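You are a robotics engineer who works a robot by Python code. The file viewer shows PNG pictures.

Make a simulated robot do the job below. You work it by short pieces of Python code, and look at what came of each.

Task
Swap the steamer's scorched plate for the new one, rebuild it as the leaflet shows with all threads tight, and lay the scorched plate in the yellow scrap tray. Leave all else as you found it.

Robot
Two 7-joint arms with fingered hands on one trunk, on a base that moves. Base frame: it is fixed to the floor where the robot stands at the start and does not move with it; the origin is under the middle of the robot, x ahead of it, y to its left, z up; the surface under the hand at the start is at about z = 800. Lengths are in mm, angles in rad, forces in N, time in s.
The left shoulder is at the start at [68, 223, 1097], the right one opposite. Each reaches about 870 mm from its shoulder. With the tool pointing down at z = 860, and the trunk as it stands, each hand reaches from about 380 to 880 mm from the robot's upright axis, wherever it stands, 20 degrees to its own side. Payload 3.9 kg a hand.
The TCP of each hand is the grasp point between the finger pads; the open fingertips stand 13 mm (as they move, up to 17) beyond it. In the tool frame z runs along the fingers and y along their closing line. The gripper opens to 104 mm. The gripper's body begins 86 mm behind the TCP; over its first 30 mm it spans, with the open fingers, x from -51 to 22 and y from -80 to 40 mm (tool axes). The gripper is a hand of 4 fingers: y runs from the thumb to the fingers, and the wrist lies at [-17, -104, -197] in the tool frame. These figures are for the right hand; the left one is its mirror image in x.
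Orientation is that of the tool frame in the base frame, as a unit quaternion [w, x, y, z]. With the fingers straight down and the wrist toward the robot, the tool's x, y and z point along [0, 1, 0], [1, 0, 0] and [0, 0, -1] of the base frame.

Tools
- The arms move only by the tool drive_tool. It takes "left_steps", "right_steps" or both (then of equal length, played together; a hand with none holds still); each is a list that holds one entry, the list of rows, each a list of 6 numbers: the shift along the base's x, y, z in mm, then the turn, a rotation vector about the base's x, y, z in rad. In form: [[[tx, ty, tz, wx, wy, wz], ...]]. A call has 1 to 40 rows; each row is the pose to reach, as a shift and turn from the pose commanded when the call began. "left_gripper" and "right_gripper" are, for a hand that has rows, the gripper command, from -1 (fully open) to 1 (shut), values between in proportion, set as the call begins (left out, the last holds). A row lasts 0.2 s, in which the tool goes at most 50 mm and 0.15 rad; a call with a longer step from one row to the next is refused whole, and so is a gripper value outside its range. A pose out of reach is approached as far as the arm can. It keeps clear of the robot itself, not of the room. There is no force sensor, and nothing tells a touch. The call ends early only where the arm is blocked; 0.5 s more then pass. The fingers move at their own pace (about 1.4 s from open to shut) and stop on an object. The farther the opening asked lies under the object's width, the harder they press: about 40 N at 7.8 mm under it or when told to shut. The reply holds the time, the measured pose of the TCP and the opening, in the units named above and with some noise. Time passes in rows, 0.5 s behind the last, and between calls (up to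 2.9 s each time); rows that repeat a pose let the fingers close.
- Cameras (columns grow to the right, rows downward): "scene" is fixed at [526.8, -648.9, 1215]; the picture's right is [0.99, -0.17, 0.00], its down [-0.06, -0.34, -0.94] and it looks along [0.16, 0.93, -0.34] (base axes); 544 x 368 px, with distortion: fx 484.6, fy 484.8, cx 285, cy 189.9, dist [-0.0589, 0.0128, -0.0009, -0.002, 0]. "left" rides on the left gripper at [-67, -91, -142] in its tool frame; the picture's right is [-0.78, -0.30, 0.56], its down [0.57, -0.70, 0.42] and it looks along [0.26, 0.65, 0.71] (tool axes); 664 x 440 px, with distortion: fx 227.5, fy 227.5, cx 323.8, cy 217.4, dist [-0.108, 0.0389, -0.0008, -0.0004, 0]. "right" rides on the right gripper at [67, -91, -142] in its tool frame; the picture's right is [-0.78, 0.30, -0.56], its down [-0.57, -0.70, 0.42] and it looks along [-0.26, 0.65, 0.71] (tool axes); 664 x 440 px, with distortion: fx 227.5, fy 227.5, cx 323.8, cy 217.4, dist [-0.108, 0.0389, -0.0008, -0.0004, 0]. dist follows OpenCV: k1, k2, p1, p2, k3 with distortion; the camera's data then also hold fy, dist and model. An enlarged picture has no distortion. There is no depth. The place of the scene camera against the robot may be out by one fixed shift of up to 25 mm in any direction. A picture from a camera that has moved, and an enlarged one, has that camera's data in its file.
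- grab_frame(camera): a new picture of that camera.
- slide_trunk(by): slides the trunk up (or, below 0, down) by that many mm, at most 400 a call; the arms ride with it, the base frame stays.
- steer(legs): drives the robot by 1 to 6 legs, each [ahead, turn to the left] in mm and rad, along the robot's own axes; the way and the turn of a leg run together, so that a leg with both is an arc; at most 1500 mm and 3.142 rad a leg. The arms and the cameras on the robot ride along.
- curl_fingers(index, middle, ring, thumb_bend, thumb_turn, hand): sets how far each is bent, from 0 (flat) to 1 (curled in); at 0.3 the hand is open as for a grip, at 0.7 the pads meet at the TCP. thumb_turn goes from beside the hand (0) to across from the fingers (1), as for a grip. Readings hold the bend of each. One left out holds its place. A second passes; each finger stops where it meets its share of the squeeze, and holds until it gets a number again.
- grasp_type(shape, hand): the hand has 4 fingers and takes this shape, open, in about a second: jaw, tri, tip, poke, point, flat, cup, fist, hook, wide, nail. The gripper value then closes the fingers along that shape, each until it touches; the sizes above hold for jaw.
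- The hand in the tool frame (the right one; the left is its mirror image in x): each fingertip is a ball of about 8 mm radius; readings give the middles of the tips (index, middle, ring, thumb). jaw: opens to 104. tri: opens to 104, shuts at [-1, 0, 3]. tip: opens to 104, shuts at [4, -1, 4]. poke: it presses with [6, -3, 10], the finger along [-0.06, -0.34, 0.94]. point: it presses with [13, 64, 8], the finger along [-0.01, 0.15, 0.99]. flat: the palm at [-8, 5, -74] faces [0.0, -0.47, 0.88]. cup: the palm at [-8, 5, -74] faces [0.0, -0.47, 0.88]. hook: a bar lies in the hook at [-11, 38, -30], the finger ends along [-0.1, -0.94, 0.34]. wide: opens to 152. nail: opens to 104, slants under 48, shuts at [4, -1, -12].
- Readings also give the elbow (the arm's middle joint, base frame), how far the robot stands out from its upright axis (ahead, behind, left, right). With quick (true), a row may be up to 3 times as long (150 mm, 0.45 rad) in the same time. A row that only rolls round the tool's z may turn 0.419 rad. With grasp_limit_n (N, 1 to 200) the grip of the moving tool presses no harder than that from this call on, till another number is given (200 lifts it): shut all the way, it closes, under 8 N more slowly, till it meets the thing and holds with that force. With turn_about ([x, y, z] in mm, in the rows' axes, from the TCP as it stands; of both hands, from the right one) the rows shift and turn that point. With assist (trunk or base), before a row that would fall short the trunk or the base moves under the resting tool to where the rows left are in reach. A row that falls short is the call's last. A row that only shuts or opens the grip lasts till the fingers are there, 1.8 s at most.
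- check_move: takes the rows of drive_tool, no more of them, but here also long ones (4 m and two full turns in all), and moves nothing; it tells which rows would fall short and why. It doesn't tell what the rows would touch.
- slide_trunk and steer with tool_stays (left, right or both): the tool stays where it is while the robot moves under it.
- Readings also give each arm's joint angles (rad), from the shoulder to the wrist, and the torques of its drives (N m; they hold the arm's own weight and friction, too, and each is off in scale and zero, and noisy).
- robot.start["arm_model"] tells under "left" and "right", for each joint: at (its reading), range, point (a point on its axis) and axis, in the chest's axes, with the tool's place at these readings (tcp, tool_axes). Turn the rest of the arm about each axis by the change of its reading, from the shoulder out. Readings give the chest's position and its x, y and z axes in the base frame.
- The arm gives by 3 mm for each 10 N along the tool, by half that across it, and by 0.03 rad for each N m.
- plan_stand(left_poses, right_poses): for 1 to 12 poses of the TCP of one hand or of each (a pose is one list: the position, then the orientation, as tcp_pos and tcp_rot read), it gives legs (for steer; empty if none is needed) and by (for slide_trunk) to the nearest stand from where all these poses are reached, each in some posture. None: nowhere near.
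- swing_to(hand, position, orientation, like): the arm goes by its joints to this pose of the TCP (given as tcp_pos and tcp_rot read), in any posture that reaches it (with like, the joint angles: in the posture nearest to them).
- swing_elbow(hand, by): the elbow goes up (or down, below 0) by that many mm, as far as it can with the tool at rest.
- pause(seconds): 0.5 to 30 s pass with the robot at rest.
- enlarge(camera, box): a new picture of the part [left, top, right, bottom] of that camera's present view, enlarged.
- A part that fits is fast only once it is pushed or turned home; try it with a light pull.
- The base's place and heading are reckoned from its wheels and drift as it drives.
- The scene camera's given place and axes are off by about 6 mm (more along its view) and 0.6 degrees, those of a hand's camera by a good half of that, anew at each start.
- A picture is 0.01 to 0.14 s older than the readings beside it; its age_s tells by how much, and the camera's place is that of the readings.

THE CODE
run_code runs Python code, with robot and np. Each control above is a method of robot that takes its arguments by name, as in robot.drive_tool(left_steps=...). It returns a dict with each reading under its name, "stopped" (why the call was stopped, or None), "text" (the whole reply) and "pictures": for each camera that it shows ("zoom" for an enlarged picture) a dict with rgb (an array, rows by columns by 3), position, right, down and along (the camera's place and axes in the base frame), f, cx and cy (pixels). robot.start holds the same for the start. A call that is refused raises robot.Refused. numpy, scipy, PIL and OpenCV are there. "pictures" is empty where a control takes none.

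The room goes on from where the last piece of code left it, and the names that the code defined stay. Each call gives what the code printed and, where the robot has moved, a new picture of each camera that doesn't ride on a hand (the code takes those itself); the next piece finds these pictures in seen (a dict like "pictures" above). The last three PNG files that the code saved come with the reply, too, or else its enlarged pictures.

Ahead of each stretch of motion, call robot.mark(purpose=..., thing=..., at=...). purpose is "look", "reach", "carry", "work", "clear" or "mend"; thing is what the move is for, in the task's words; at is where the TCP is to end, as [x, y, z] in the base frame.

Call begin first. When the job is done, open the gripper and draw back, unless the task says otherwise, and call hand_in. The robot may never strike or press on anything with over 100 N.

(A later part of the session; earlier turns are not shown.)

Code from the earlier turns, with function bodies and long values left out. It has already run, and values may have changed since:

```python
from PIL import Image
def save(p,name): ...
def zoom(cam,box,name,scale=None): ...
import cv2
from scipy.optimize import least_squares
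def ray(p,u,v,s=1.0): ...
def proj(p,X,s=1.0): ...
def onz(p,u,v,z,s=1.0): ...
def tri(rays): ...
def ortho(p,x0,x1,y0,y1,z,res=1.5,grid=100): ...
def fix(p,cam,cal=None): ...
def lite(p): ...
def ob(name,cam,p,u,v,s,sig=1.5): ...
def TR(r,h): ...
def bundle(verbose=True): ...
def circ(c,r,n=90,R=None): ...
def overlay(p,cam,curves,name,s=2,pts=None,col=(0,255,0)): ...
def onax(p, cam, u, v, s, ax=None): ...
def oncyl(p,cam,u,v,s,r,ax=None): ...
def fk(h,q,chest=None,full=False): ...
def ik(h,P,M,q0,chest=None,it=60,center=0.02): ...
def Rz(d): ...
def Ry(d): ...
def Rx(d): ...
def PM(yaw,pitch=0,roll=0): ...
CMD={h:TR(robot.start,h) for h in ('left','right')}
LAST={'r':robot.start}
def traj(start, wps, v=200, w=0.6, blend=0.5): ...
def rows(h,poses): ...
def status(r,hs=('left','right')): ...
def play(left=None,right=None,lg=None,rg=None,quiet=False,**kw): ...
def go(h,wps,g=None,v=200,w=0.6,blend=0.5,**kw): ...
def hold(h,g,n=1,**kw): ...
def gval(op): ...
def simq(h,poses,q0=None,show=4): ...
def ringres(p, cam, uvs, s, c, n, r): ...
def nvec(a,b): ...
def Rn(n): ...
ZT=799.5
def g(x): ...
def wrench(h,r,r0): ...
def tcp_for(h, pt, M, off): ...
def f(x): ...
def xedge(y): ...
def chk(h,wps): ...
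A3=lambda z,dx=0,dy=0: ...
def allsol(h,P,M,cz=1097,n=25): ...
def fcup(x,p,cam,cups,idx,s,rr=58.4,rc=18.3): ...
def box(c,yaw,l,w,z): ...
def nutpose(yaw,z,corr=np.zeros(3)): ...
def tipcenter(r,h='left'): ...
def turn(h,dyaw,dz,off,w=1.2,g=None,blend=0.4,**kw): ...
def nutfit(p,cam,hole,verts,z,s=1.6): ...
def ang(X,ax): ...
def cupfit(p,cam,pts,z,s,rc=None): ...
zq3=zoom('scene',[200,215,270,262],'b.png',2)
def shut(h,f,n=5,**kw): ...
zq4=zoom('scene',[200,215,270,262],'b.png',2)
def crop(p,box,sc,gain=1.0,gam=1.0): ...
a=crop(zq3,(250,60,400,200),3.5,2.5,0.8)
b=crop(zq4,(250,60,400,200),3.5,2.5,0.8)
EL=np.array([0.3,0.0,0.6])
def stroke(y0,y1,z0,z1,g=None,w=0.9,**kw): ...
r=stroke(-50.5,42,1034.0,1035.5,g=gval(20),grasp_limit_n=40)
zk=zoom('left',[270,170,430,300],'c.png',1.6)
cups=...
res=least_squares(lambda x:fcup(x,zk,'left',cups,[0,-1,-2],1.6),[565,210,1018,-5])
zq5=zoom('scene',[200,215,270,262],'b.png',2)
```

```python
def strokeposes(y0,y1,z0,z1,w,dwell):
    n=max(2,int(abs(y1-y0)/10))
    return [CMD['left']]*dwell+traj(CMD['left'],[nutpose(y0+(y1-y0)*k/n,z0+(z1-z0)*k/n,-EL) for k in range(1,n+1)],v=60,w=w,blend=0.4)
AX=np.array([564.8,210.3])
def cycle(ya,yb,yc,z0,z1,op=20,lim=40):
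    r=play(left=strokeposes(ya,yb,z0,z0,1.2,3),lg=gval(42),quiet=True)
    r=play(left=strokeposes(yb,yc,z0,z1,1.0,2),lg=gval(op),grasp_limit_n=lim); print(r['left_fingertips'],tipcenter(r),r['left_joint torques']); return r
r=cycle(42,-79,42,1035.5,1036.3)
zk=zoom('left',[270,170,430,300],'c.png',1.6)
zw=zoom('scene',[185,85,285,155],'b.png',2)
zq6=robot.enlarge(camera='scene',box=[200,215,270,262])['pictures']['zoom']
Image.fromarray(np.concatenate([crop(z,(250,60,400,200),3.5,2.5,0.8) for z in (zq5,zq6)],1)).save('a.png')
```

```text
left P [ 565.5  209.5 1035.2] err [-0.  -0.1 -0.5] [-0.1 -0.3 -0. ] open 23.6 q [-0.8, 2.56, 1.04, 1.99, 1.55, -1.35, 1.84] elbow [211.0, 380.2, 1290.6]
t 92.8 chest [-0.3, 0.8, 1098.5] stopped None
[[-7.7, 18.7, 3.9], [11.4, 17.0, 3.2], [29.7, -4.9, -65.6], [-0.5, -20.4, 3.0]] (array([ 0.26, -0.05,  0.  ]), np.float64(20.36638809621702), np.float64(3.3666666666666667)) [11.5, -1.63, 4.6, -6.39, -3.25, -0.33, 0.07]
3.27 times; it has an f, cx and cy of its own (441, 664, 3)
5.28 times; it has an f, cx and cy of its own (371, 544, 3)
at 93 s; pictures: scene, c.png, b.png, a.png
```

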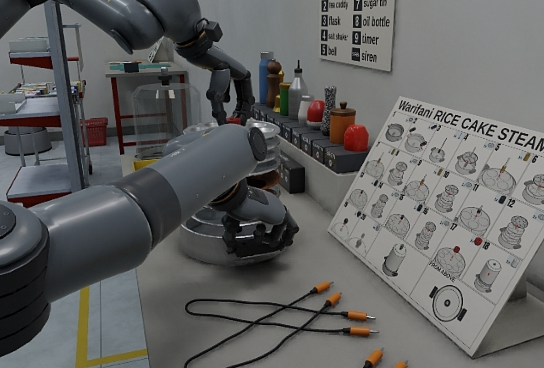

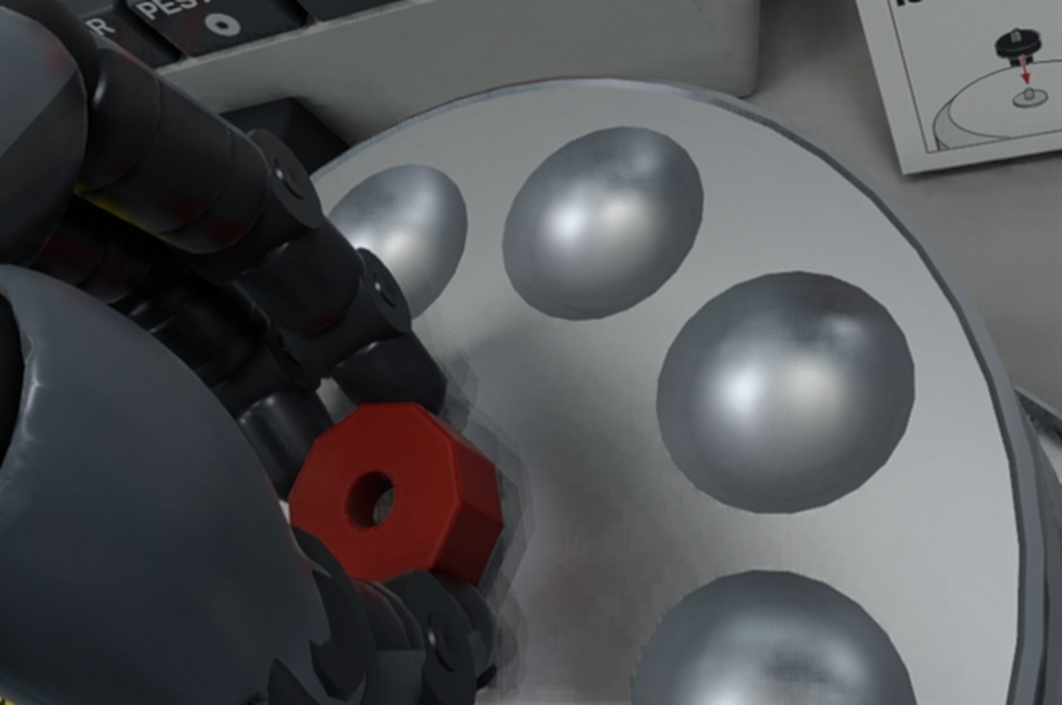

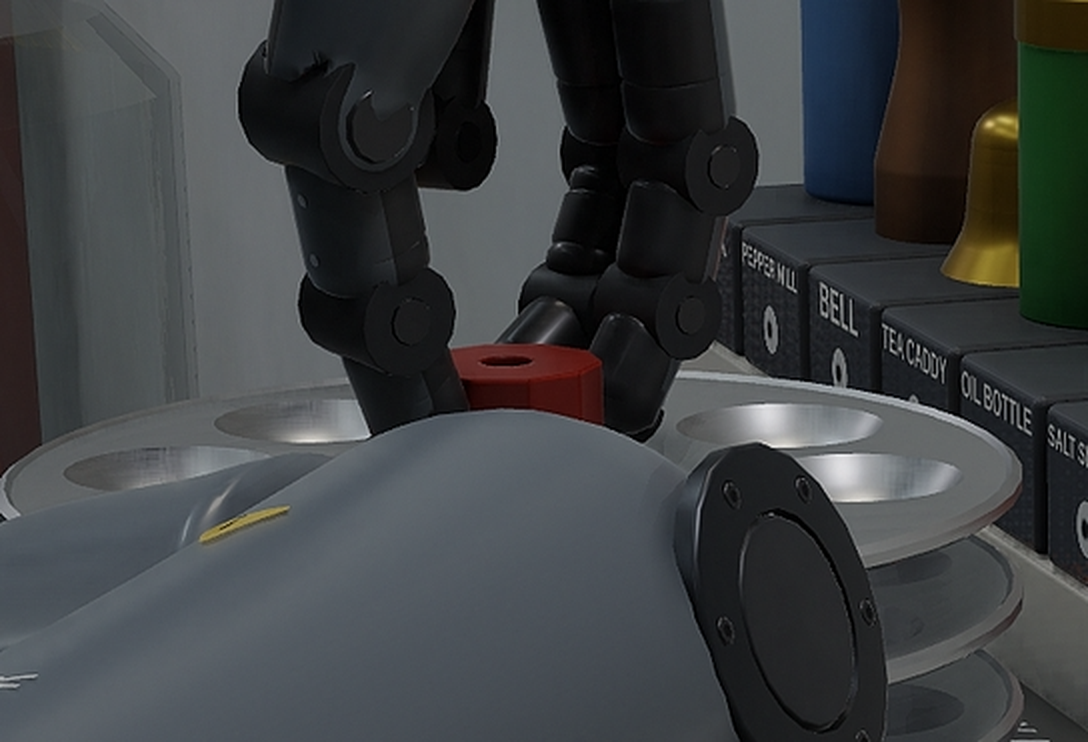

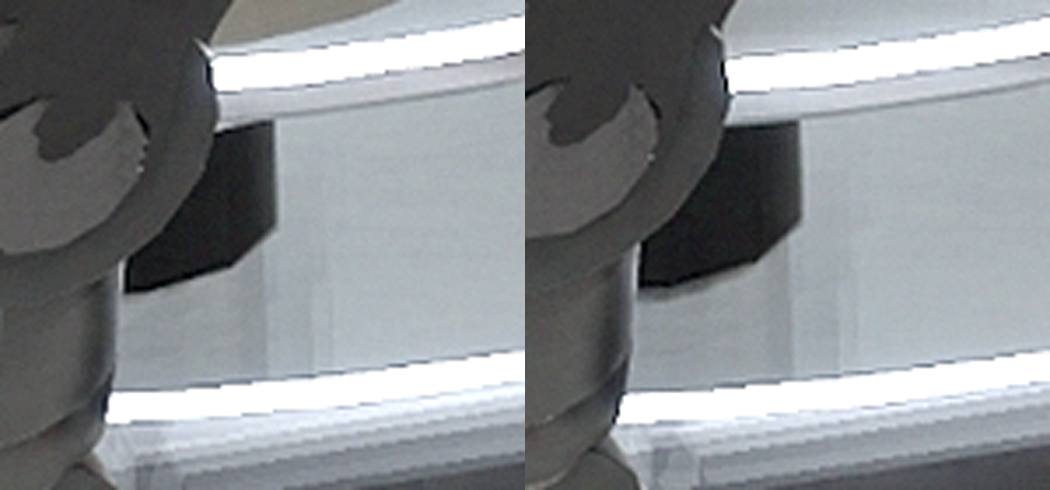

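```python
def edge(p,x,y0,y1,w=3):
    g=p['rgb'][y0:y1,x-w:x+w+1].astype(float).mean((1,2)); d=np.abs(np.diff(g)); i=d.argmax(); lo=max(i-2,0); ww=d[lo:i+3]**2
    return round(float(y0+0.5+(np.arange(lo,lo+len(ww))*ww).sum()/ww.sum()),2)
def band(p,x,y0,y1,w=3):
    g=p['rgb'][y0:y1,x-w:x+w+1].astype(float).mean((1,2)); g=np.clip(g-np.percentile(g,50)-10,0,None); return round(float(y0+(np.arange(len(g))*g).sum()/g.sum()),2)
for z in (zq3,zq4,zq5,zq6): print('foot',edge(z,295,135,152,1),edge(z,305,130,150,1),'potrim',band(z,100,160,190),band(z,330,160,190),'p1',band(z,60,50,85),band(z,140,68,100),band(z,350,65,95),band(z,420,52,82))
cups=[[(503,245),(538,165),(625,127),(683,147),(704,200),(668,283),(582,320),(525,298)],[(657,400),(695,312),(797,271),(880,303),(915,385),(872,475),(777,513),(690,478)]]
res=least_squares(lambda x:fcup(x,zk,'left',cups,[0,-1],1.6),[565,210,1018,-10]); print(res.x,res.fun.std())
print(nutfit(zk,'left',(371,499),[(361,405),(415,403),(452,441),(460,502),(290,501),(313,440)],1038.5))
zk2=zoom('left',[295,230,365,290],'a.png',1.6)
zq7=zoom('scene',[215,195,265,245],'b.png',2)
```

```text
foot 142.97 139.55 potrim 171.48 173.37 p1 69.56 81.85 77.77 65.46
foot 143.2 140.5 potrim 170.93 173.15 p1 67.79 80.63 77.87 65.99
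foot 141.91 139.2 potrim 170.53 172.71 p1 68.13 80.6 76.88 64.75
foot 140.56 137.97 potrim 170.51 172.88 p1 66.7 79.87 77.06 65.19
[ 564.52  212.3  1017.58  -13.09] 0.17545389643130413
(array([ 563.98,  211.25, 1038.5 ]), np.float64(-7.8857645979388495), np.float64(15.796554699940435))
7.20 times; it has an f, cx and cy of its own (441, 664, 3)
7.41 times; it has an f, cx and cy of its own (371, 544, 3)
at 93 s; pictures: a.png, b.png
```

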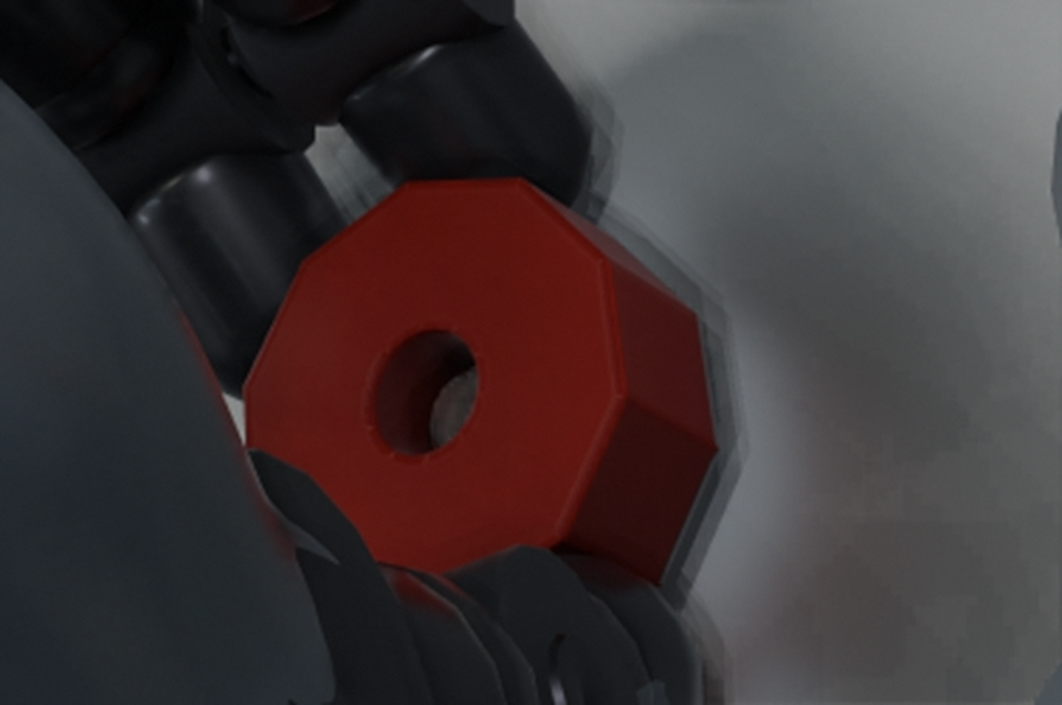

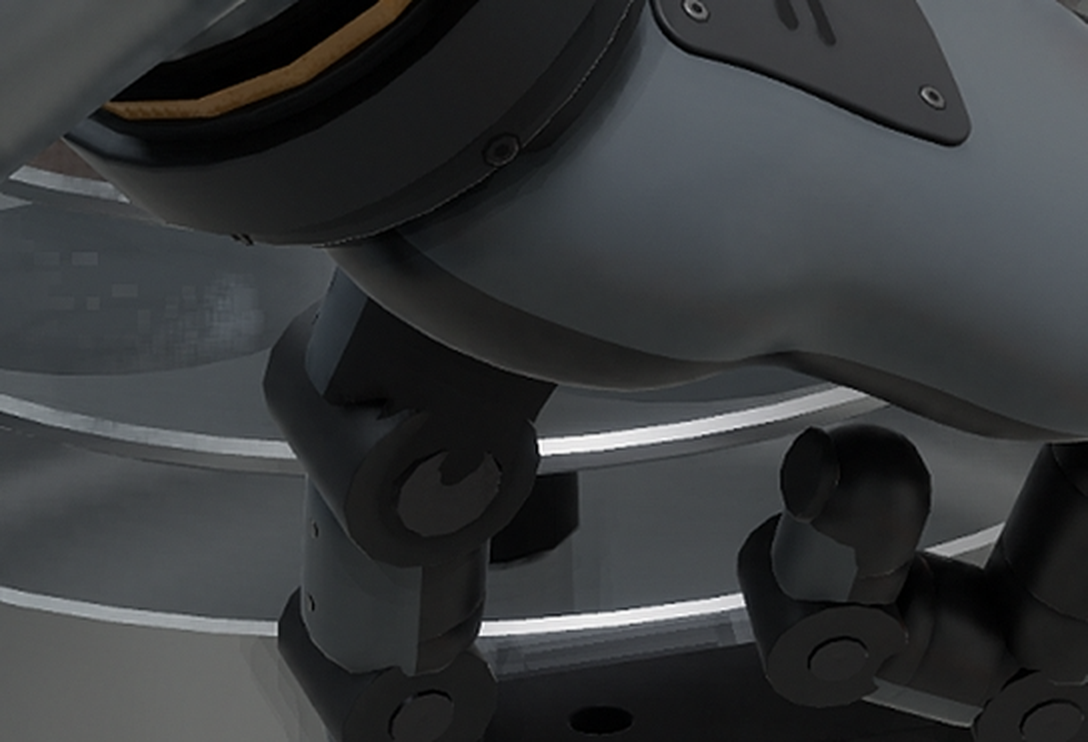

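```python
robot.mark(purpose='look',thing='steamer rod (does it turn with the nut)',at=list(A3(1036)))
r=stroke(42,22,1036.3,1036.3,w=0.5); print(r['left_fingertips'],tipcenter(r))
zk=zoom('left',[270,170,430,300],'c.png',1.6)
zq8=robot.enlarge(camera='scene',box=[200,215,270,262])['pictures']['zoom']
Image.fromarray(np.concatenate([crop(z,(250,60,400,200),3.5,2.5,0.8) for z in (zq6,zq8)],1)).save('a.png')
zw=zoom('scene',[185,85,285,155],'b.png',2)
```

```text
left P [ 565.4  209.5 1035.1] err [ 0.2  0.2 -0.6] [ 0.1 -0.5  0.2] open 23.6 q [-0.8, 2.43, 1.02, 2.07, 1.47, -1.16, 1.54] elbow [192.6, 411.6, 1276.9]
t 94.5 chest [-0.6, 1.2, 1098.5] stopped None
[[-8.4, 19.6, 4.1], [11.4, 17.0, 3.2], [29.7, -4.9, -65.6], [-0.5, -20.4, 3.0]] (array([-0.86,  0.31,  0.  ]), np.float64(20.711700789049114), np.float64(3.4333333333333336))
3.27 times; it has an f, cx and cy of its own (441, 664, 3)
5.28 times; it has an f, cx and cy of its own (371, 544, 3)
at 94 s; pictures: scene, c.png, a.png, b.png
```

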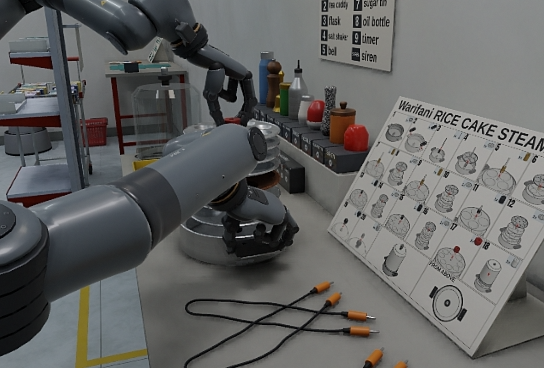

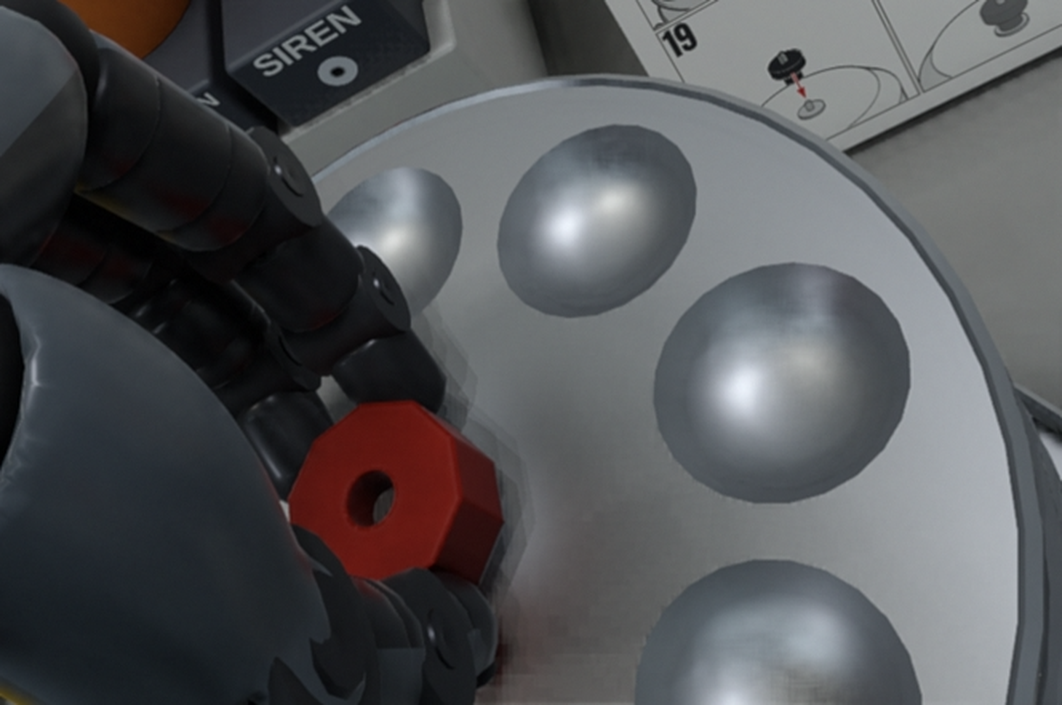

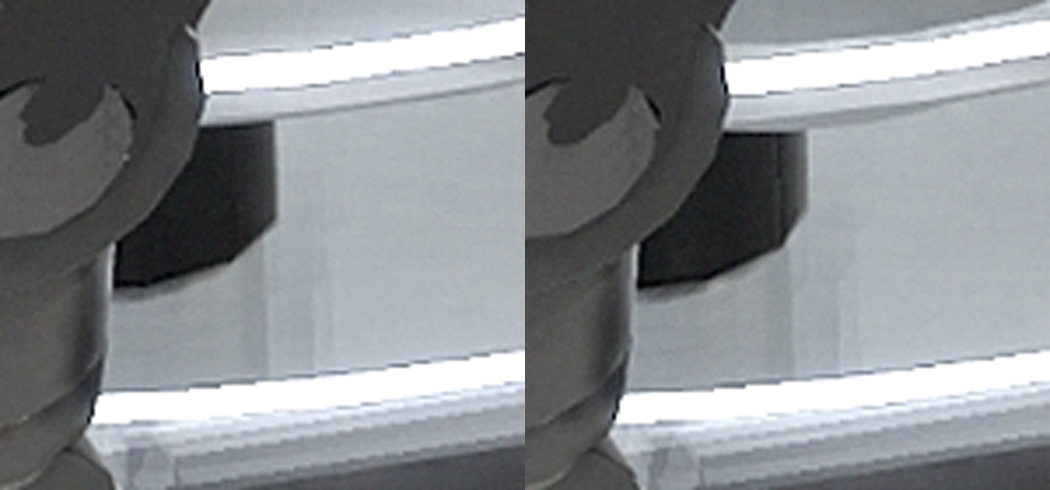

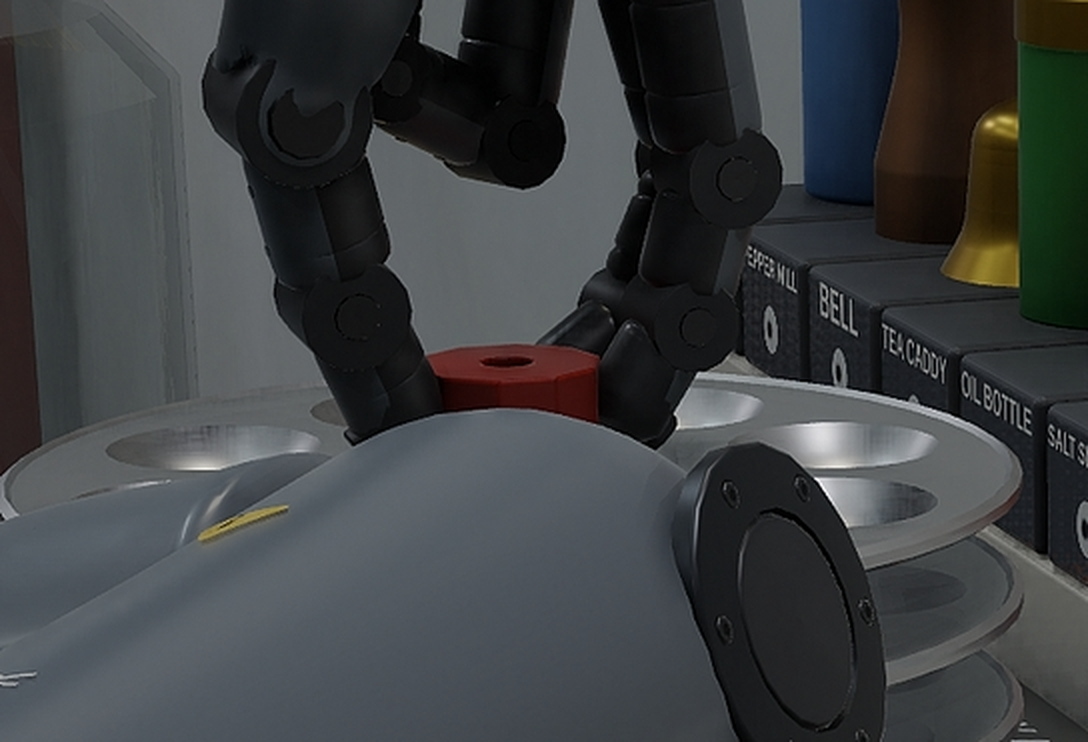

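```python
robot.mark(purpose='mend',thing='steamer rod (screw it back tight)',at=list(A3(1035)))
r=stroke(22,-78,1036.3,1035.5,w=0.9); print(r['left_fingertips'],tipcenter(r))
def footshot():
    return robot.enlarge(camera='scene',box=[200,215,270,262])['pictures']['zoom']
f1=footshot(); k1=robot.enlarge(camera='left',box=[270,170,430,300])['pictures']['zoom']
r=play(left=strokeposes(-78,30,1035.5,1035.5,1.2,3),lg=gval(42),quiet=True)
r=play(left=strokeposes(30,-28,1035.5,1035.0,0.7,3),lg=gval(20)); print(r['left_fingertips'],tipcenter(r),r['left_joint torques'])
f2=footshot(); zk=zoom('left',[270,170,430,300],'c.png',1.6)
Image.fromarray(np.concatenate([crop(z,(250,60,400,200),2.4,2.5,0.8) for z in (zq8,f1,f2)],1)).save('a.png')
Image.fromarray(k1['rgb']).resize((1062,705)).save('b.png')
for z in (zq4,zq8,f1,f2): print('foot',edge(z,295,135,152,1),edge(z,305,130,150,1),'potrim',band(z,100,160,190),band(z,330,160,190),'p1',band(z,60,50,85),band(z,140,68,100),band(z,350,65,95),band(z,420,52,82))
```

```text
left P [ 565.7  210.7 1034.8] err [ 2.3  0.9 -0.1] [-0.4 -0.2 -0.1] open 23.2 q [-1.12, 2.46, 1.31, 1.47, 2.6, -1.17, -0.97] elbow [223.7, 412.3, 1245.7]
t 97.4 chest [0.5, 0.6, 1097.6] stopped None
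[[-8.4, 19.6, 4.1], [11.3, 18.1, 2.7], [29.7, -4.9, -65.6], [-1.2, -18.8, 1.7]] (array([0.12, 1.32, 0.  ]), np.float64(20.1645750947472), np.float64(2.8333333333333335))
left P [ 564.4  210.  1034.7] err [0.2 0.9 0.3] [-0.1 -0.1  0. ] open 22.2 q [-0.83, 2.29, 1.04, 1.97, 1.9, -0.78, 0.34] elbow [170.6, 438.0, 1258.0]
t 105.0 chest [-0.3, -0.6, 1097.5] stopped None
[[-8.0, 19.1, 4.2], [10.1, 19.1, 3.0], [30.2, -5.3, -64.6], [0.2, -20.4, 2.5]] (array([1.05, 0.38, 0.  ]), np.float64(20.79497418497916), np.float64(3.233333333333333)) [10.09, 0.62, 5.83, -4.88, -1.79, 0.43, -0.14]
3.27 times; it has an f, cx and cy of its own (441, 664, 3)
foot 143.2 140.5 potrim 170.93 173.15 p1 67.79 80.63 77.87 65.99
foot 140.52 138.69 potrim 170.46 172.9 p1 67.19 80.01 77.55 65.78
foot 142.44 139.46 potrim 170.5 173.0 p1 69.18 81.8 77.86 65.48
foot 143.38 140.1 potrim 170.42 172.86 p1 67.5 80.25 77.8 65.68
at 105 s; pictures: scene, c.png, a.png, b.png
```

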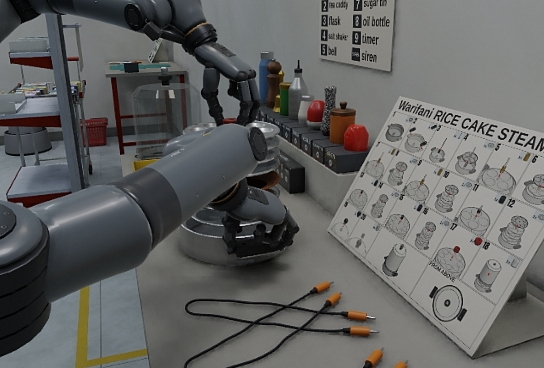

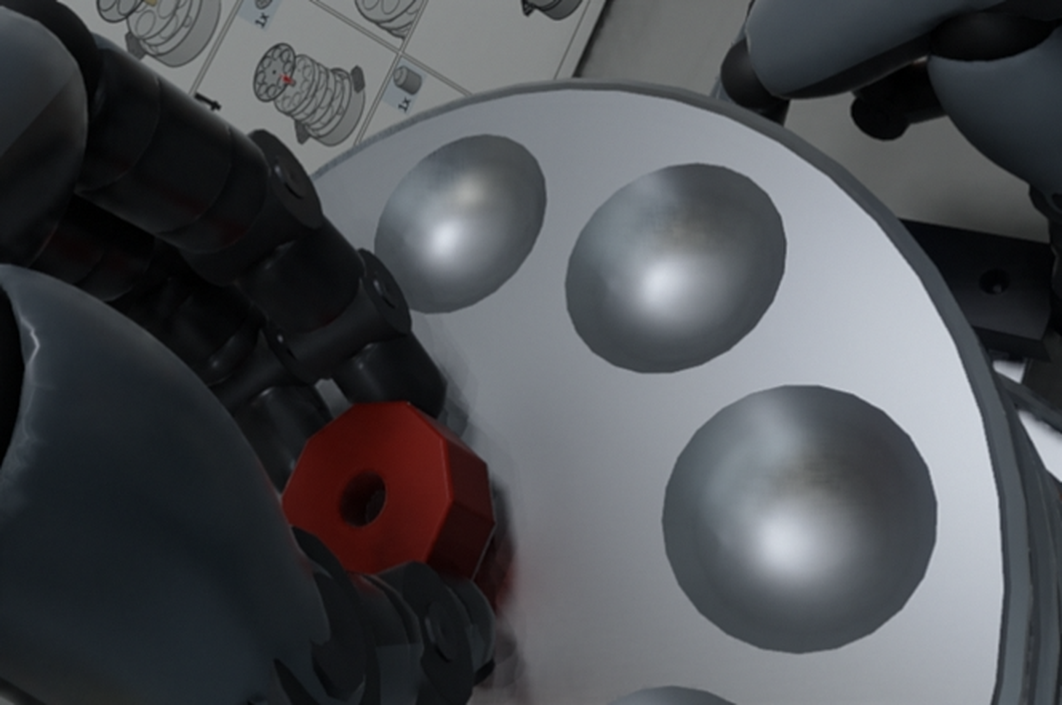

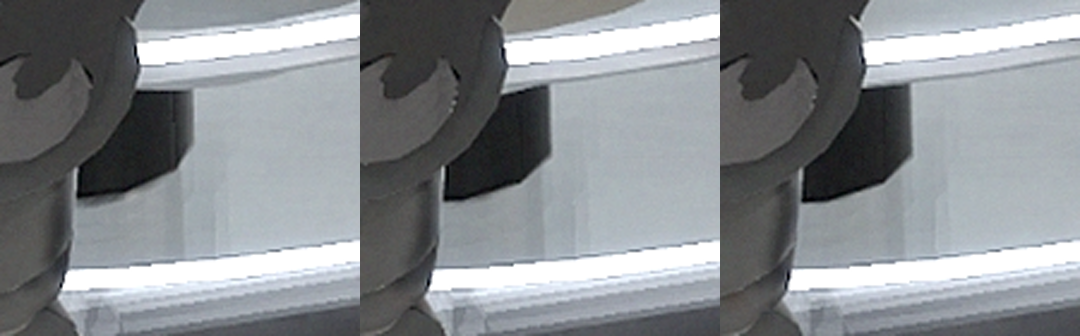

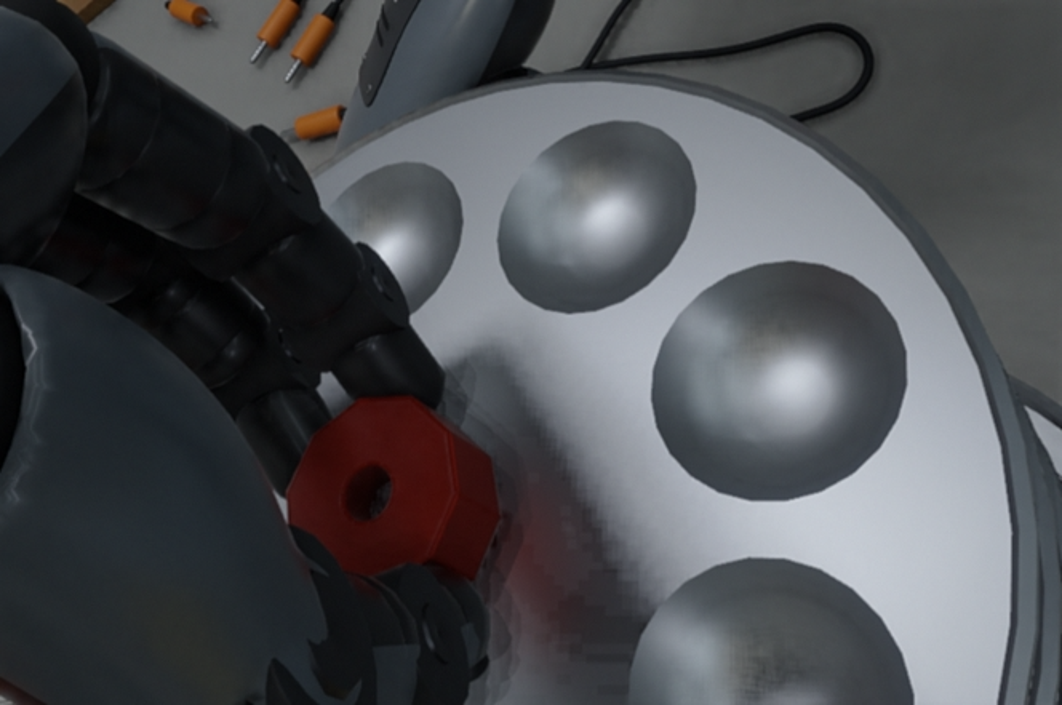

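```python
def kshot(): return robot.enlarge(camera='left',box=[270,170,430,300])['pictures']['zoom']
def side(ims,name,sc=0.8): Image.fromarray(np.concatenate([cv2.resize(i['rgb'],None,fx=sc,fy=sc,interpolation=cv2.INTER_AREA) for i in ims],1)).save(name)
r=stroke(-28,-75,1035.0,1034.8,w=0.5); print(r['left_fingertips'],tipcenter(r),r['left_joint torques']); status(r,['right'])
f3=footshot(); k3=kshot()
Image.fromarray(np.concatenate([crop(z,(250,60,400,200),3.5,2.5,0.8) for z in (f2,f3)],1)).save('a.png')
side([zk,k3],'b.png')
for z in (f2,f3): print('foot',edge(z,295,135,152,1),edge(z,305,130,150,1),'potrim',band(z,100,160,190),band(z,330,160,190),'p1',band(z,60,50,85),band(z,140,68,100),band(z,350,65,95),band(z,420,52,82))
```

```text
left P [ 564.6  209.9 1035.5] err [1.2 0.2 1.3] [-0.4 -0.3  0.3] open 23.2 q [-1.09, 2.45, 1.28, 1.51, 2.58, -1.12, -0.92] elbow [215.6, 411.6, 1245.9]
t 107.7 chest [-0.4, -0.5, 1097.4] stopped None
[[-8.0, 19.1, 4.2], [10.1, 19.1, 3.0], [30.2, -5.3, -64.6], [-0.7, -19.5, 3.0]] (array([1.05, 0.82, 0.  ]), np.float64(20.39645651415743), np.float64(3.4)) [12.02, -0.42, 5.38, -3.63, -0.79, 0.44, -0.16]
right P [588.4  86.8 851.9] err [-2.1  0.8  2.1] [-0.  -0.1 -0.2] open 61.4 q [1.17, 0.67, -1.08, 1.52, -2.14, 0.96, -2.09] elbow [348.2, -324.4, 1039.1]
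t 107.7 chest [-0.4, -0.5, 1097.4] stopped None
foot 143.38 140.1 potrim 170.42 172.86 p1 67.5 80.25 77.8 65.68
foot 142.72 140.62 potrim 170.43 172.93 p1 67.47 80.7 77.98 66.3
at 108 s; pictures: scene, a.png, b.png
```

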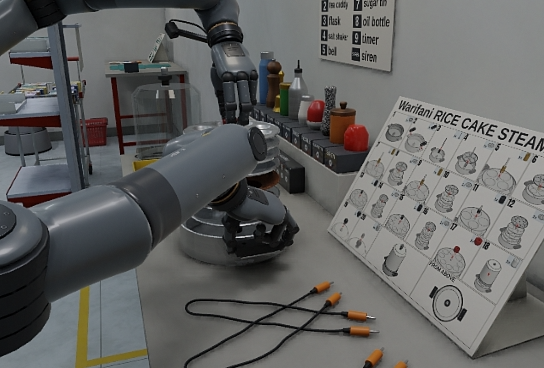

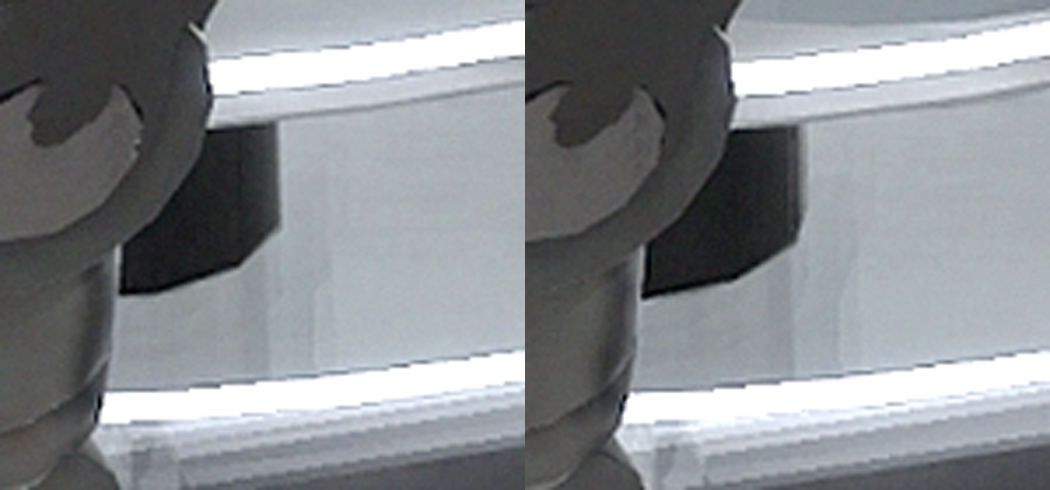

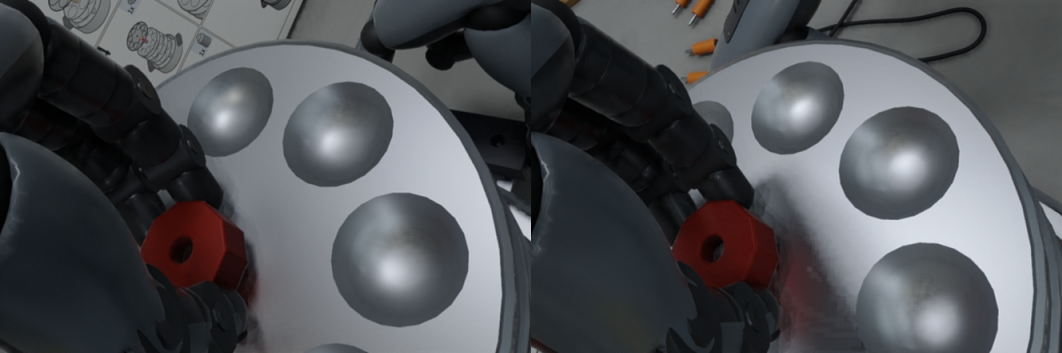

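```python
zr7=zoom('right',[0,0,330,420],'c.png',1.6)
qR=np.array(LAST['r']['right_joint angles'])
for yaw in (30,56):
  for z in (928,1018):
    P=A3(z)-82*np.array([np.cos(np.radians(yaw)),np.sin(np.radians(yaw)),0])
    print(yaw,z,[(ik('right',P,PM(yaw),q0,it=80,center=0.03)[0].round(2).tolist()) for q0 in ([0.6,0.6,-0.5,1.8,-2,1,1],[0.6,0.6,-0.5,1.8,1,-1,-2])])
for y in (0,-200,-400,-590,-780):
    P=np.array([xedge(y)-20,y,810]); 
    for yaw in (10,-15):
        q,e,a=ik('right',P,PM(yaw,8),[0.6,0.6,-0.5,1.8,-2,1,1],it=80,center=0.03); print(y,yaw,q.round(2),round(e,1),fk('right',q,None,True)[2][3].round(0))
```

```text
0.97 times; it has an f, cx and cy of its own (441, 664, 3)
30 928 [[1.76, 0.48, -1.54, 1.91, -2.42, 1.12, 1.62], [1.29, 0.46, -1.52, 2.1, 0.29, -1.34, -1.57]]
30 1018 [[1.85, 0.58, -1.4, 1.93, -2.2, 1.15, 1.46], [1.57, 0.56, -1.44, 2.19, 0.59, -1.34, -1.52]]
56 928 [[1.11, 0.75, -1.09, 1.92, -2.2, 0.8, 0.49], [1.39, 0.84, -1.62, 2.16, 0.42, -0.65, -1.9]]
56 1018 [[1.34, 0.83, -1.08, 1.93, -1.97, 0.85, 0.51], [1.51, 0.92, -1.45, 2.25, 0.76, -0.73, -2.05]]
0 10 [ 1.85  0.11 -2.04  2.21 -2.62  1.68  2.61] 0.0 [ 362. -121. 1159.]
0 -15 [ 1.85 -0.02 -1.95  1.9  -2.2   1.75  2.71] 0.0 [ 348.  -85. 1148.]
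-200 10 [-0.84  0.05 -0.03  2.38 -2.5   0.6  -0.62] 0.0 [-134. -213.  883.]
-200 -15 [ 1.68  0.66 -2.23  2.38 -2.76  1.74  2.66] 0.0 [ 370. -288. 1155.]
-400 10 [-0.91  1.49  0.13  1.99 -1.73 -0.17 -0.12] 0.0 [ -11. -504. 1100.]
-400 -15 [-0.57 -0.02  0.4   2.25 -2.61  0.71 -0.33] 0.0 [ -70. -220.  839.]
-590 10 [-0.5   0.91  0.33  1.41 -0.99  0.65 -1.37] 0.0 [ -25. -452.  943.]
-590 -15 [-0.56  0.87  0.39  1.68 -1.98  0.36 -0.19] 0.0 [ -44. -444.  943.]
-780 10 [ 0.51  1.12 -2.4   0.14  1.5   1.24 -1.95] 19.6 [ 164. -470.  972.]
-780 -15 [-0.11  1.05  0.13  0.84 -0.86  0.49 -1.32] 0.0 [  73. -477.  956.]
at 108 s; pictures: c.png
```

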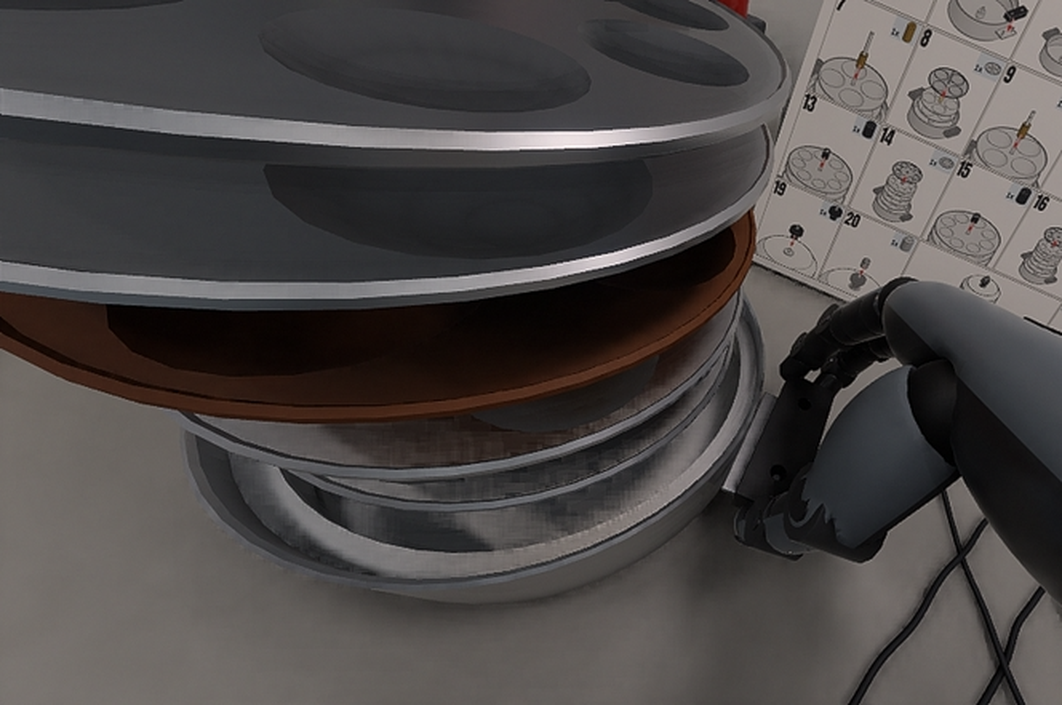

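```python
def uv(yaw): return np.array([np.cos(np.radians(yaw)),np.sin(np.radians(yaw)),0])
def slotc(y,over): # plate centre with its rim overhanging the front edge by 'over'
    return np.array([xedge(y)+(87.5-over)/0.9867,y,ZT+11])
def simpath(h,poses,q0,cz,cx=0):
    q=np.array(q0,float); Q=[];E=[];W=[]
    for P,M in poses:
        q,e,a=ik(h,P,M,q,[cx,0,cz],it=14,center=0.03); Q.append(q); E.append(e+a*100); W.append(fk(h,q,[cx,0,cz],True)[2][3])
    return np.array(Q),max(E),np.array(W)
for cz in (1097,1220):
    print('trunk',cz)
    S=(A3(1050)-82*uv(45),PM(45,5)); q0=ik('right',*S,[1.2,0.8,-1.1,1.9,-2,0.85,0.6],[0,0,cz],it=80,center=0.03)[0]; print(q0)
    for y,yaw in ((10,30),(-190,10),(-400,10),(-590,0),(-770,-15)):
        C=slotc(y,28); T=(C-82*uv(yaw),PM(yaw,5))
        ps=traj(S,[((S[0]+T[0])/2*[1,1,0]+[0,0,1000],PM((45+yaw)/2,5)),(T[0]+[0,0,60],T[1]),T],v=100)
        Q,e,W=simpath('right',ps,q0,cz)
        print(y,yaw,'end',Q[-1].round(2),'err',round(e,1),'maxstep',np.abs(np.diff(Q,axis=0)).max().round(2),'min|q6|',np.abs(Q[:,5]).min().round(2),'elbow',W[-1].round(0))
```

```text
trunk 1097
[ 1.51  0.78 -1.13  2.02 -2.22  0.98  0.99]
10 30 end [ 0.23  1.05 -0.96  2.49 -2.84  1.02  1.04] err 120.0 maxstep 0.18 min|q6| 0.99 elbow [ 143. -459.  942.]
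-190 10 end [-0.78  0.3  -0.02  2.44 -2.66  0.65 -0.23] err 154.6 maxstep 0.27 min|q6| 0.65 elbow [-127. -287.  886.]
-400 10 end [ 0.75  1.99 -1.75  2.04 -1.56 -0.46 -0.03] err 70.5 maxstep 0.25 min|q6| 0.02 elbow [  77. -499. 1187.]
-590 0 end [ 0.02  1.92 -0.93  1.58 -2.01 -0.41  0.71] err 0.0 maxstep 0.11 min|q6| 0.0 elbow [  88. -503. 1175.]
-770 -15 end [ 0.69  1.71 -1.52  1.09 -2.45 -0.34  1.3 ] err 6.0 maxstep 0.48 min|q6| 0.02 elbow [ 133. -507. 1129.]
trunk 1220
[ 1.14  0.66 -1.14  2.02 -2.59  0.96  0.95]
10 30 end [-0.71  0.12 -0.38  1.97 -2.45  0.39 -0.92] err 69.5 maxstep 0.47 min|q6| 0.39 elbow [-106. -230.  984.]
-190 10 end [-0.76  0.13 -0.1   1.99 -2.31  0.34 -0.82] err 50.9 maxstep 0.36 min|q6| 0.34 elbow [-118. -239.  993.]
-400 10 end [-0.26  1.46 -0.69  1.68 -1.79 -0.35 -0.07] err 0.0 maxstep 0.2 min|q6| 0.03 elbow [  52. -509. 1169.]
-590 0 end [-0.37  0.73  0.16  1.24 -1.01  0.44 -1.5 ] err 0.0 maxstep 0.2 min|q6| 0.15 elbow [  -5. -418. 1017.]
-770 -15 end [ 0.06  0.82  0.12  0.58 -0.83  0.49 -1.63] err 0.0 maxstep 0.1 min|q6| 0.27 elbow [ 115. -437. 1028.]
at 108 s; pictures: none, as the robot has not moved
```

```python
PDN=np.array([[0,1,0],[0,0,1],[1,0,0.]]).T
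def PD(yaw,pitch=0,roll=0): return Rz(yaw)@Ry(-pitch)@Rx(roll)@PDN
def test(F,cz,cx,ys,q00,slots=((10,25),(-190,10),(-400,10),(-590,0),(-770,-15))):
    S=(A3(1050)-82*uv(ys),F(ys,5)); q0,e0,_=ik('right',*S,q00,[cx,0,cz],it=80,center=0.03); print(F.__name__,'trunk',cz,'x',cx,q0,round(e0,1),fk('right',q0,[cx,0,cz],True)[2][3].round(0))
    Q,e,W=simpath('right',traj(S,[(S[0]-[0,0,122],S[1])],v=100),q0,cz,cx); print('  low',Q[-1],round(e,1))
    for y,yaw in slots:
        C=slotc(y,28); T=(C-82*uv(yaw),F(yaw,5))
        ps=traj(S,[((S[0]+T[0])/2*[1,1,0]+[0,0,1000],F((ys+yaw)/2,5)),(T[0]+[0,0,60],T[1]),T],v=100)
        Q,e,W=simpath('right',ps,q0,cz,cx)
        print('  ',y,yaw,'end',Q[-1].round(2),'err',round(e,1),'maxstep',np.abs(np.diff(Q,axis=0)).max().round(2),'min|q6|',np.abs(Q[:,5]).min().round(2),'elbow',W[-1].round(0))
for cz,cx in ((1097,0),(1097,-150),(1250,0)): test(PD,cz,cx,30,[0.5,0.5,-0.8,1.6,-1.0,1.0,-2.0])
for cz,cx in ((1097,-150),(1000,-150),(1097,-250)): test(PM,cz,cx,40,[1.2,0.8,-1.1,1.9,-2,0.85,0.6])
```

```text
PD trunk 1097 x 0 [ 0.05 -0.12 -0.59  1.87 -2.84 -0.34 -2.98] 27.9 [ 109. -172.  814.]
  low [ 0.03 -0.05 -0.62  1.56 -2.84 -0.72 -2.98] 83.4
   10 25 end [-0.38  0.37 -0.53  1.71 -2.84 -1.11 -2.98] err 83.3 maxstep 0.07 min|q6| 0.35 elbow [ -21. -309.  834.]
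   -190 10 end [-0.52  0.41 -0.17  1.73 -2.84 -1.15 -2.98] err 83.4 maxstep 0.07 min|q6| 0.35 elbow [ -59. -327.  856.]
   -400 10 end [-0.33  0.88 -0.18  1.31 -2.46 -1.39 -2.82] err 83.0 maxstep 0.07 min|q6| 0.34 elbow [  10. -442.  914.]
   -590 0 end [ 0.01  1.   -0.41  0.66 -2.2  -1.57 -2.59] err 83.0 maxstep 0.1 min|q6| 0.34 elbow [  99. -459.  930.]
   -770 -15 end [ 0.31  0.89  0.69  0.05 -2.84 -1.53 -2.35] err 172.4 maxstep 0.58 min|q6| 0.33 elbow [ 169. -454.  948.]
PD trunk 1097 x -150 [ 0.53 -0.11 -0.36  1.35 -2.84 -0.46 -2.98] 16.2 [  86. -165.  861.]
  low [ 0.53 -0.09 -0.43  1.   -2.84 -0.82 -2.98] 50.4
   10 25 end [ 0.03  0.28 -0.46  1.37 -2.84 -1.03 -2.98] err 50.4 maxstep 0.07 min|q6| 0.46 elbow [ -44. -290.  816.]
   -190 10 end [-0.08  0.37 -0.17  1.38 -2.84 -1.05 -2.98] err 50.6 maxstep 0.07 min|q6| 0.44 elbow [ -75. -324.  825.]
   -400 10 end [ 0.24  0.86 -0.56  0.83 -2.3  -1.4  -2.79] err 50.1 maxstep 0.09 min|q6| 0.43 elbow [   9. -428.  910.]
   -590 0 end [ 0.55  0.76  0.25  0.05 -2.84 -1.54 -2.4 ] err 106.3 maxstep 0.55 min|q6| 0.42 elbow [  90. -410.  946.]
   -770 -15 end [ 0.37  0.61  1.18  0.35 -2.84 -1.38 -2.46] err 374.7 maxstep 0.63 min|q6| 0.41 elbow [  36. -403.  898.]
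PD trunk 1250 x 0 [ 0.05 -0.05 -0.62  1.46 -2.84 -0.81 -2.98] 27.2 [ 108. -192.  963.]
  low [ 0.21 -0.1  -0.64  0.9  -2.84 -1.22 -2.98] 74.4
   10 25 end [-0.07  0.2  -0.63  0.88 -2.84 -1.59 -2.98] err 74.5 maxstep 0.12 min|q6| 0.81 elbow [  74. -264.  962.]
   -190 10 end [-0.17  0.32 -0.32  0.93 -2.84 -1.61 -2.98] err 74.6 maxstep 0.12 min|q6| 0.81 elbow [  44. -306.  973.]
   -400 10 end [ 0.27  0.49 -0.05  0.05 -2.84 -1.97 -2.55] err 74.2 maxstep 0.38 min|q6| 0.81 elbow [ 180. -352. 1012.]
   -590 0 end [ 0.08  0.51  0.77  0.35 -2.84 -1.73 -2.42] err 234.9 maxstep 0.52 min|q6| 0.81 elbow [ 116. -381. 1010.]
   -770 -15 end [ 0.2   0.39  1.57  0.35 -2.84 -1.73 -2.43] err 460.4 maxstep 0.51 min|q6| 0.8 elbow [ 132. -359. 1000.]
PM trunk 1097 x -150 [ 1.59  0.66 -1.26  1.51 -2.06  0.75  0.73] 0.0 [ 221. -284. 1152.]
  low [ 1.38  0.57 -1.3   1.49 -2.36  0.66  0.86] 0.0
   10 25 end [ 0.51  0.87 -0.9   2.13 -2.84  0.91  0.95] err 34.9 maxstep 0.09 min|q6| 0.76 elbow [  70. -417.  935.]
   -190 10 end [ 0.06  1.01 -0.4   2.12 -2.84  0.78  0.77] err 2.1 maxstep 0.1 min|q6| 0.76 elbow [ -37. -461.  935.]
   -400 10 end [ 0.05  1.47 -0.59  1.64 -1.33  0.03 -0.4 ] err 0.0 maxstep 0.27 min|q6| 0.03 elbow [ -49. -509. 1054.]
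   -590 0 end [ 0.04  1.23 -0.36  1.18 -0.83  0.28 -1.08] err 0.0 maxstep 0.17 min|q6| 0.12 elbow [ -44. -492.  993.]
   -770 -15 end [ 0.67  0.96 -0.65  0.16 -0.54  0.53 -1.43] err 0.0 maxstep 0.12 min|q6| 0.22 elbow [ 100. -429.  984.]
PM trunk 1000 x -150 [ 1.74  0.69 -1.22  1.43 -1.82  0.83  0.59] 0.0 [ 212. -279. 1103.]
  low [ 1.59  0.65 -1.32  1.51 -2.09  0.7   0.79] 0.0
   10 25 end [ 0.97  1.07 -1.07  2.26 -2.71  1.02  1.18] err 0.0 maxstep 0.08 min|q6| 0.83 elbow [ 130. -430.  952.]
   -190 10 end [ 0.52  1.44 -0.66  2.28 -2.62  0.85  1.13] err 0.0 maxstep 0.08 min|q6| 0.83 elbow [  19. -498.  976.]
   -400 10 end [ 0.03  1.79 -0.55  1.82 -0.98  0.01 -0.5 ] err 4.6 maxstep 0.96 min|q6| 0.01 elbow [ -53. -509. 1047.]
   -590 0 end [ 0.12  1.67 -0.66  1.47 -0.12  0.14 -1.36] err 0.0 maxstep 0.17 min|q6| 0.13 elbow [ -45. -512. 1013.]
   -770 -15 end [ 0.55  1.29 -0.69  0.61 -0.77  0.47 -0.95] err 0.0 maxstep 0.1 min|q6| 0.35 elbow [  41. -484.  941.]
PM trunk 1097 x -250 [ 1.6   0.48 -1.31  1.01 -1.7   0.6   0.26] 0.0 [ 129. -236. 1141.]
  low [ 1.46  0.4  -1.42  0.95 -1.81  0.4   0.32] 0.0
   10 25 end [ 0.72  0.8  -0.94  1.77 -2.79  0.74  0.85] err 0.0 maxstep 0.11 min|q6| 0.58 elbow [  22. -388.  957.]
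   -190 10 end [ 0.48  1.   -0.67  1.77 -2.73  0.68  0.81] err 0.0 maxstep 0.08 min|q6| 0.59 elbow [ -44. -446.  964.]
   -400 10 end [ 0.46  1.26 -0.84  1.3  -1.18  0.15 -0.59] err 0.0 maxstep 0.11 min|q6| 0.15 elbow [ -72. -482. 1015.]
   -590 0 end [ 0.53  1.03 -0.63  0.69 -0.82  0.4  -1.17] err 0.0 maxstep 0.07 min|q6| 0.33 elbow [ -34. -448.  978.]
   -770 -15 end [ 1.11  0.89 -2.49  0.4   1.47  0.46 -1.7 ] err 116.1 maxstep 0.97 min|q6| 0.39 elbow [  52. -399. 1025.]
at 108 s; pictures: none, as the robot has not moved
```

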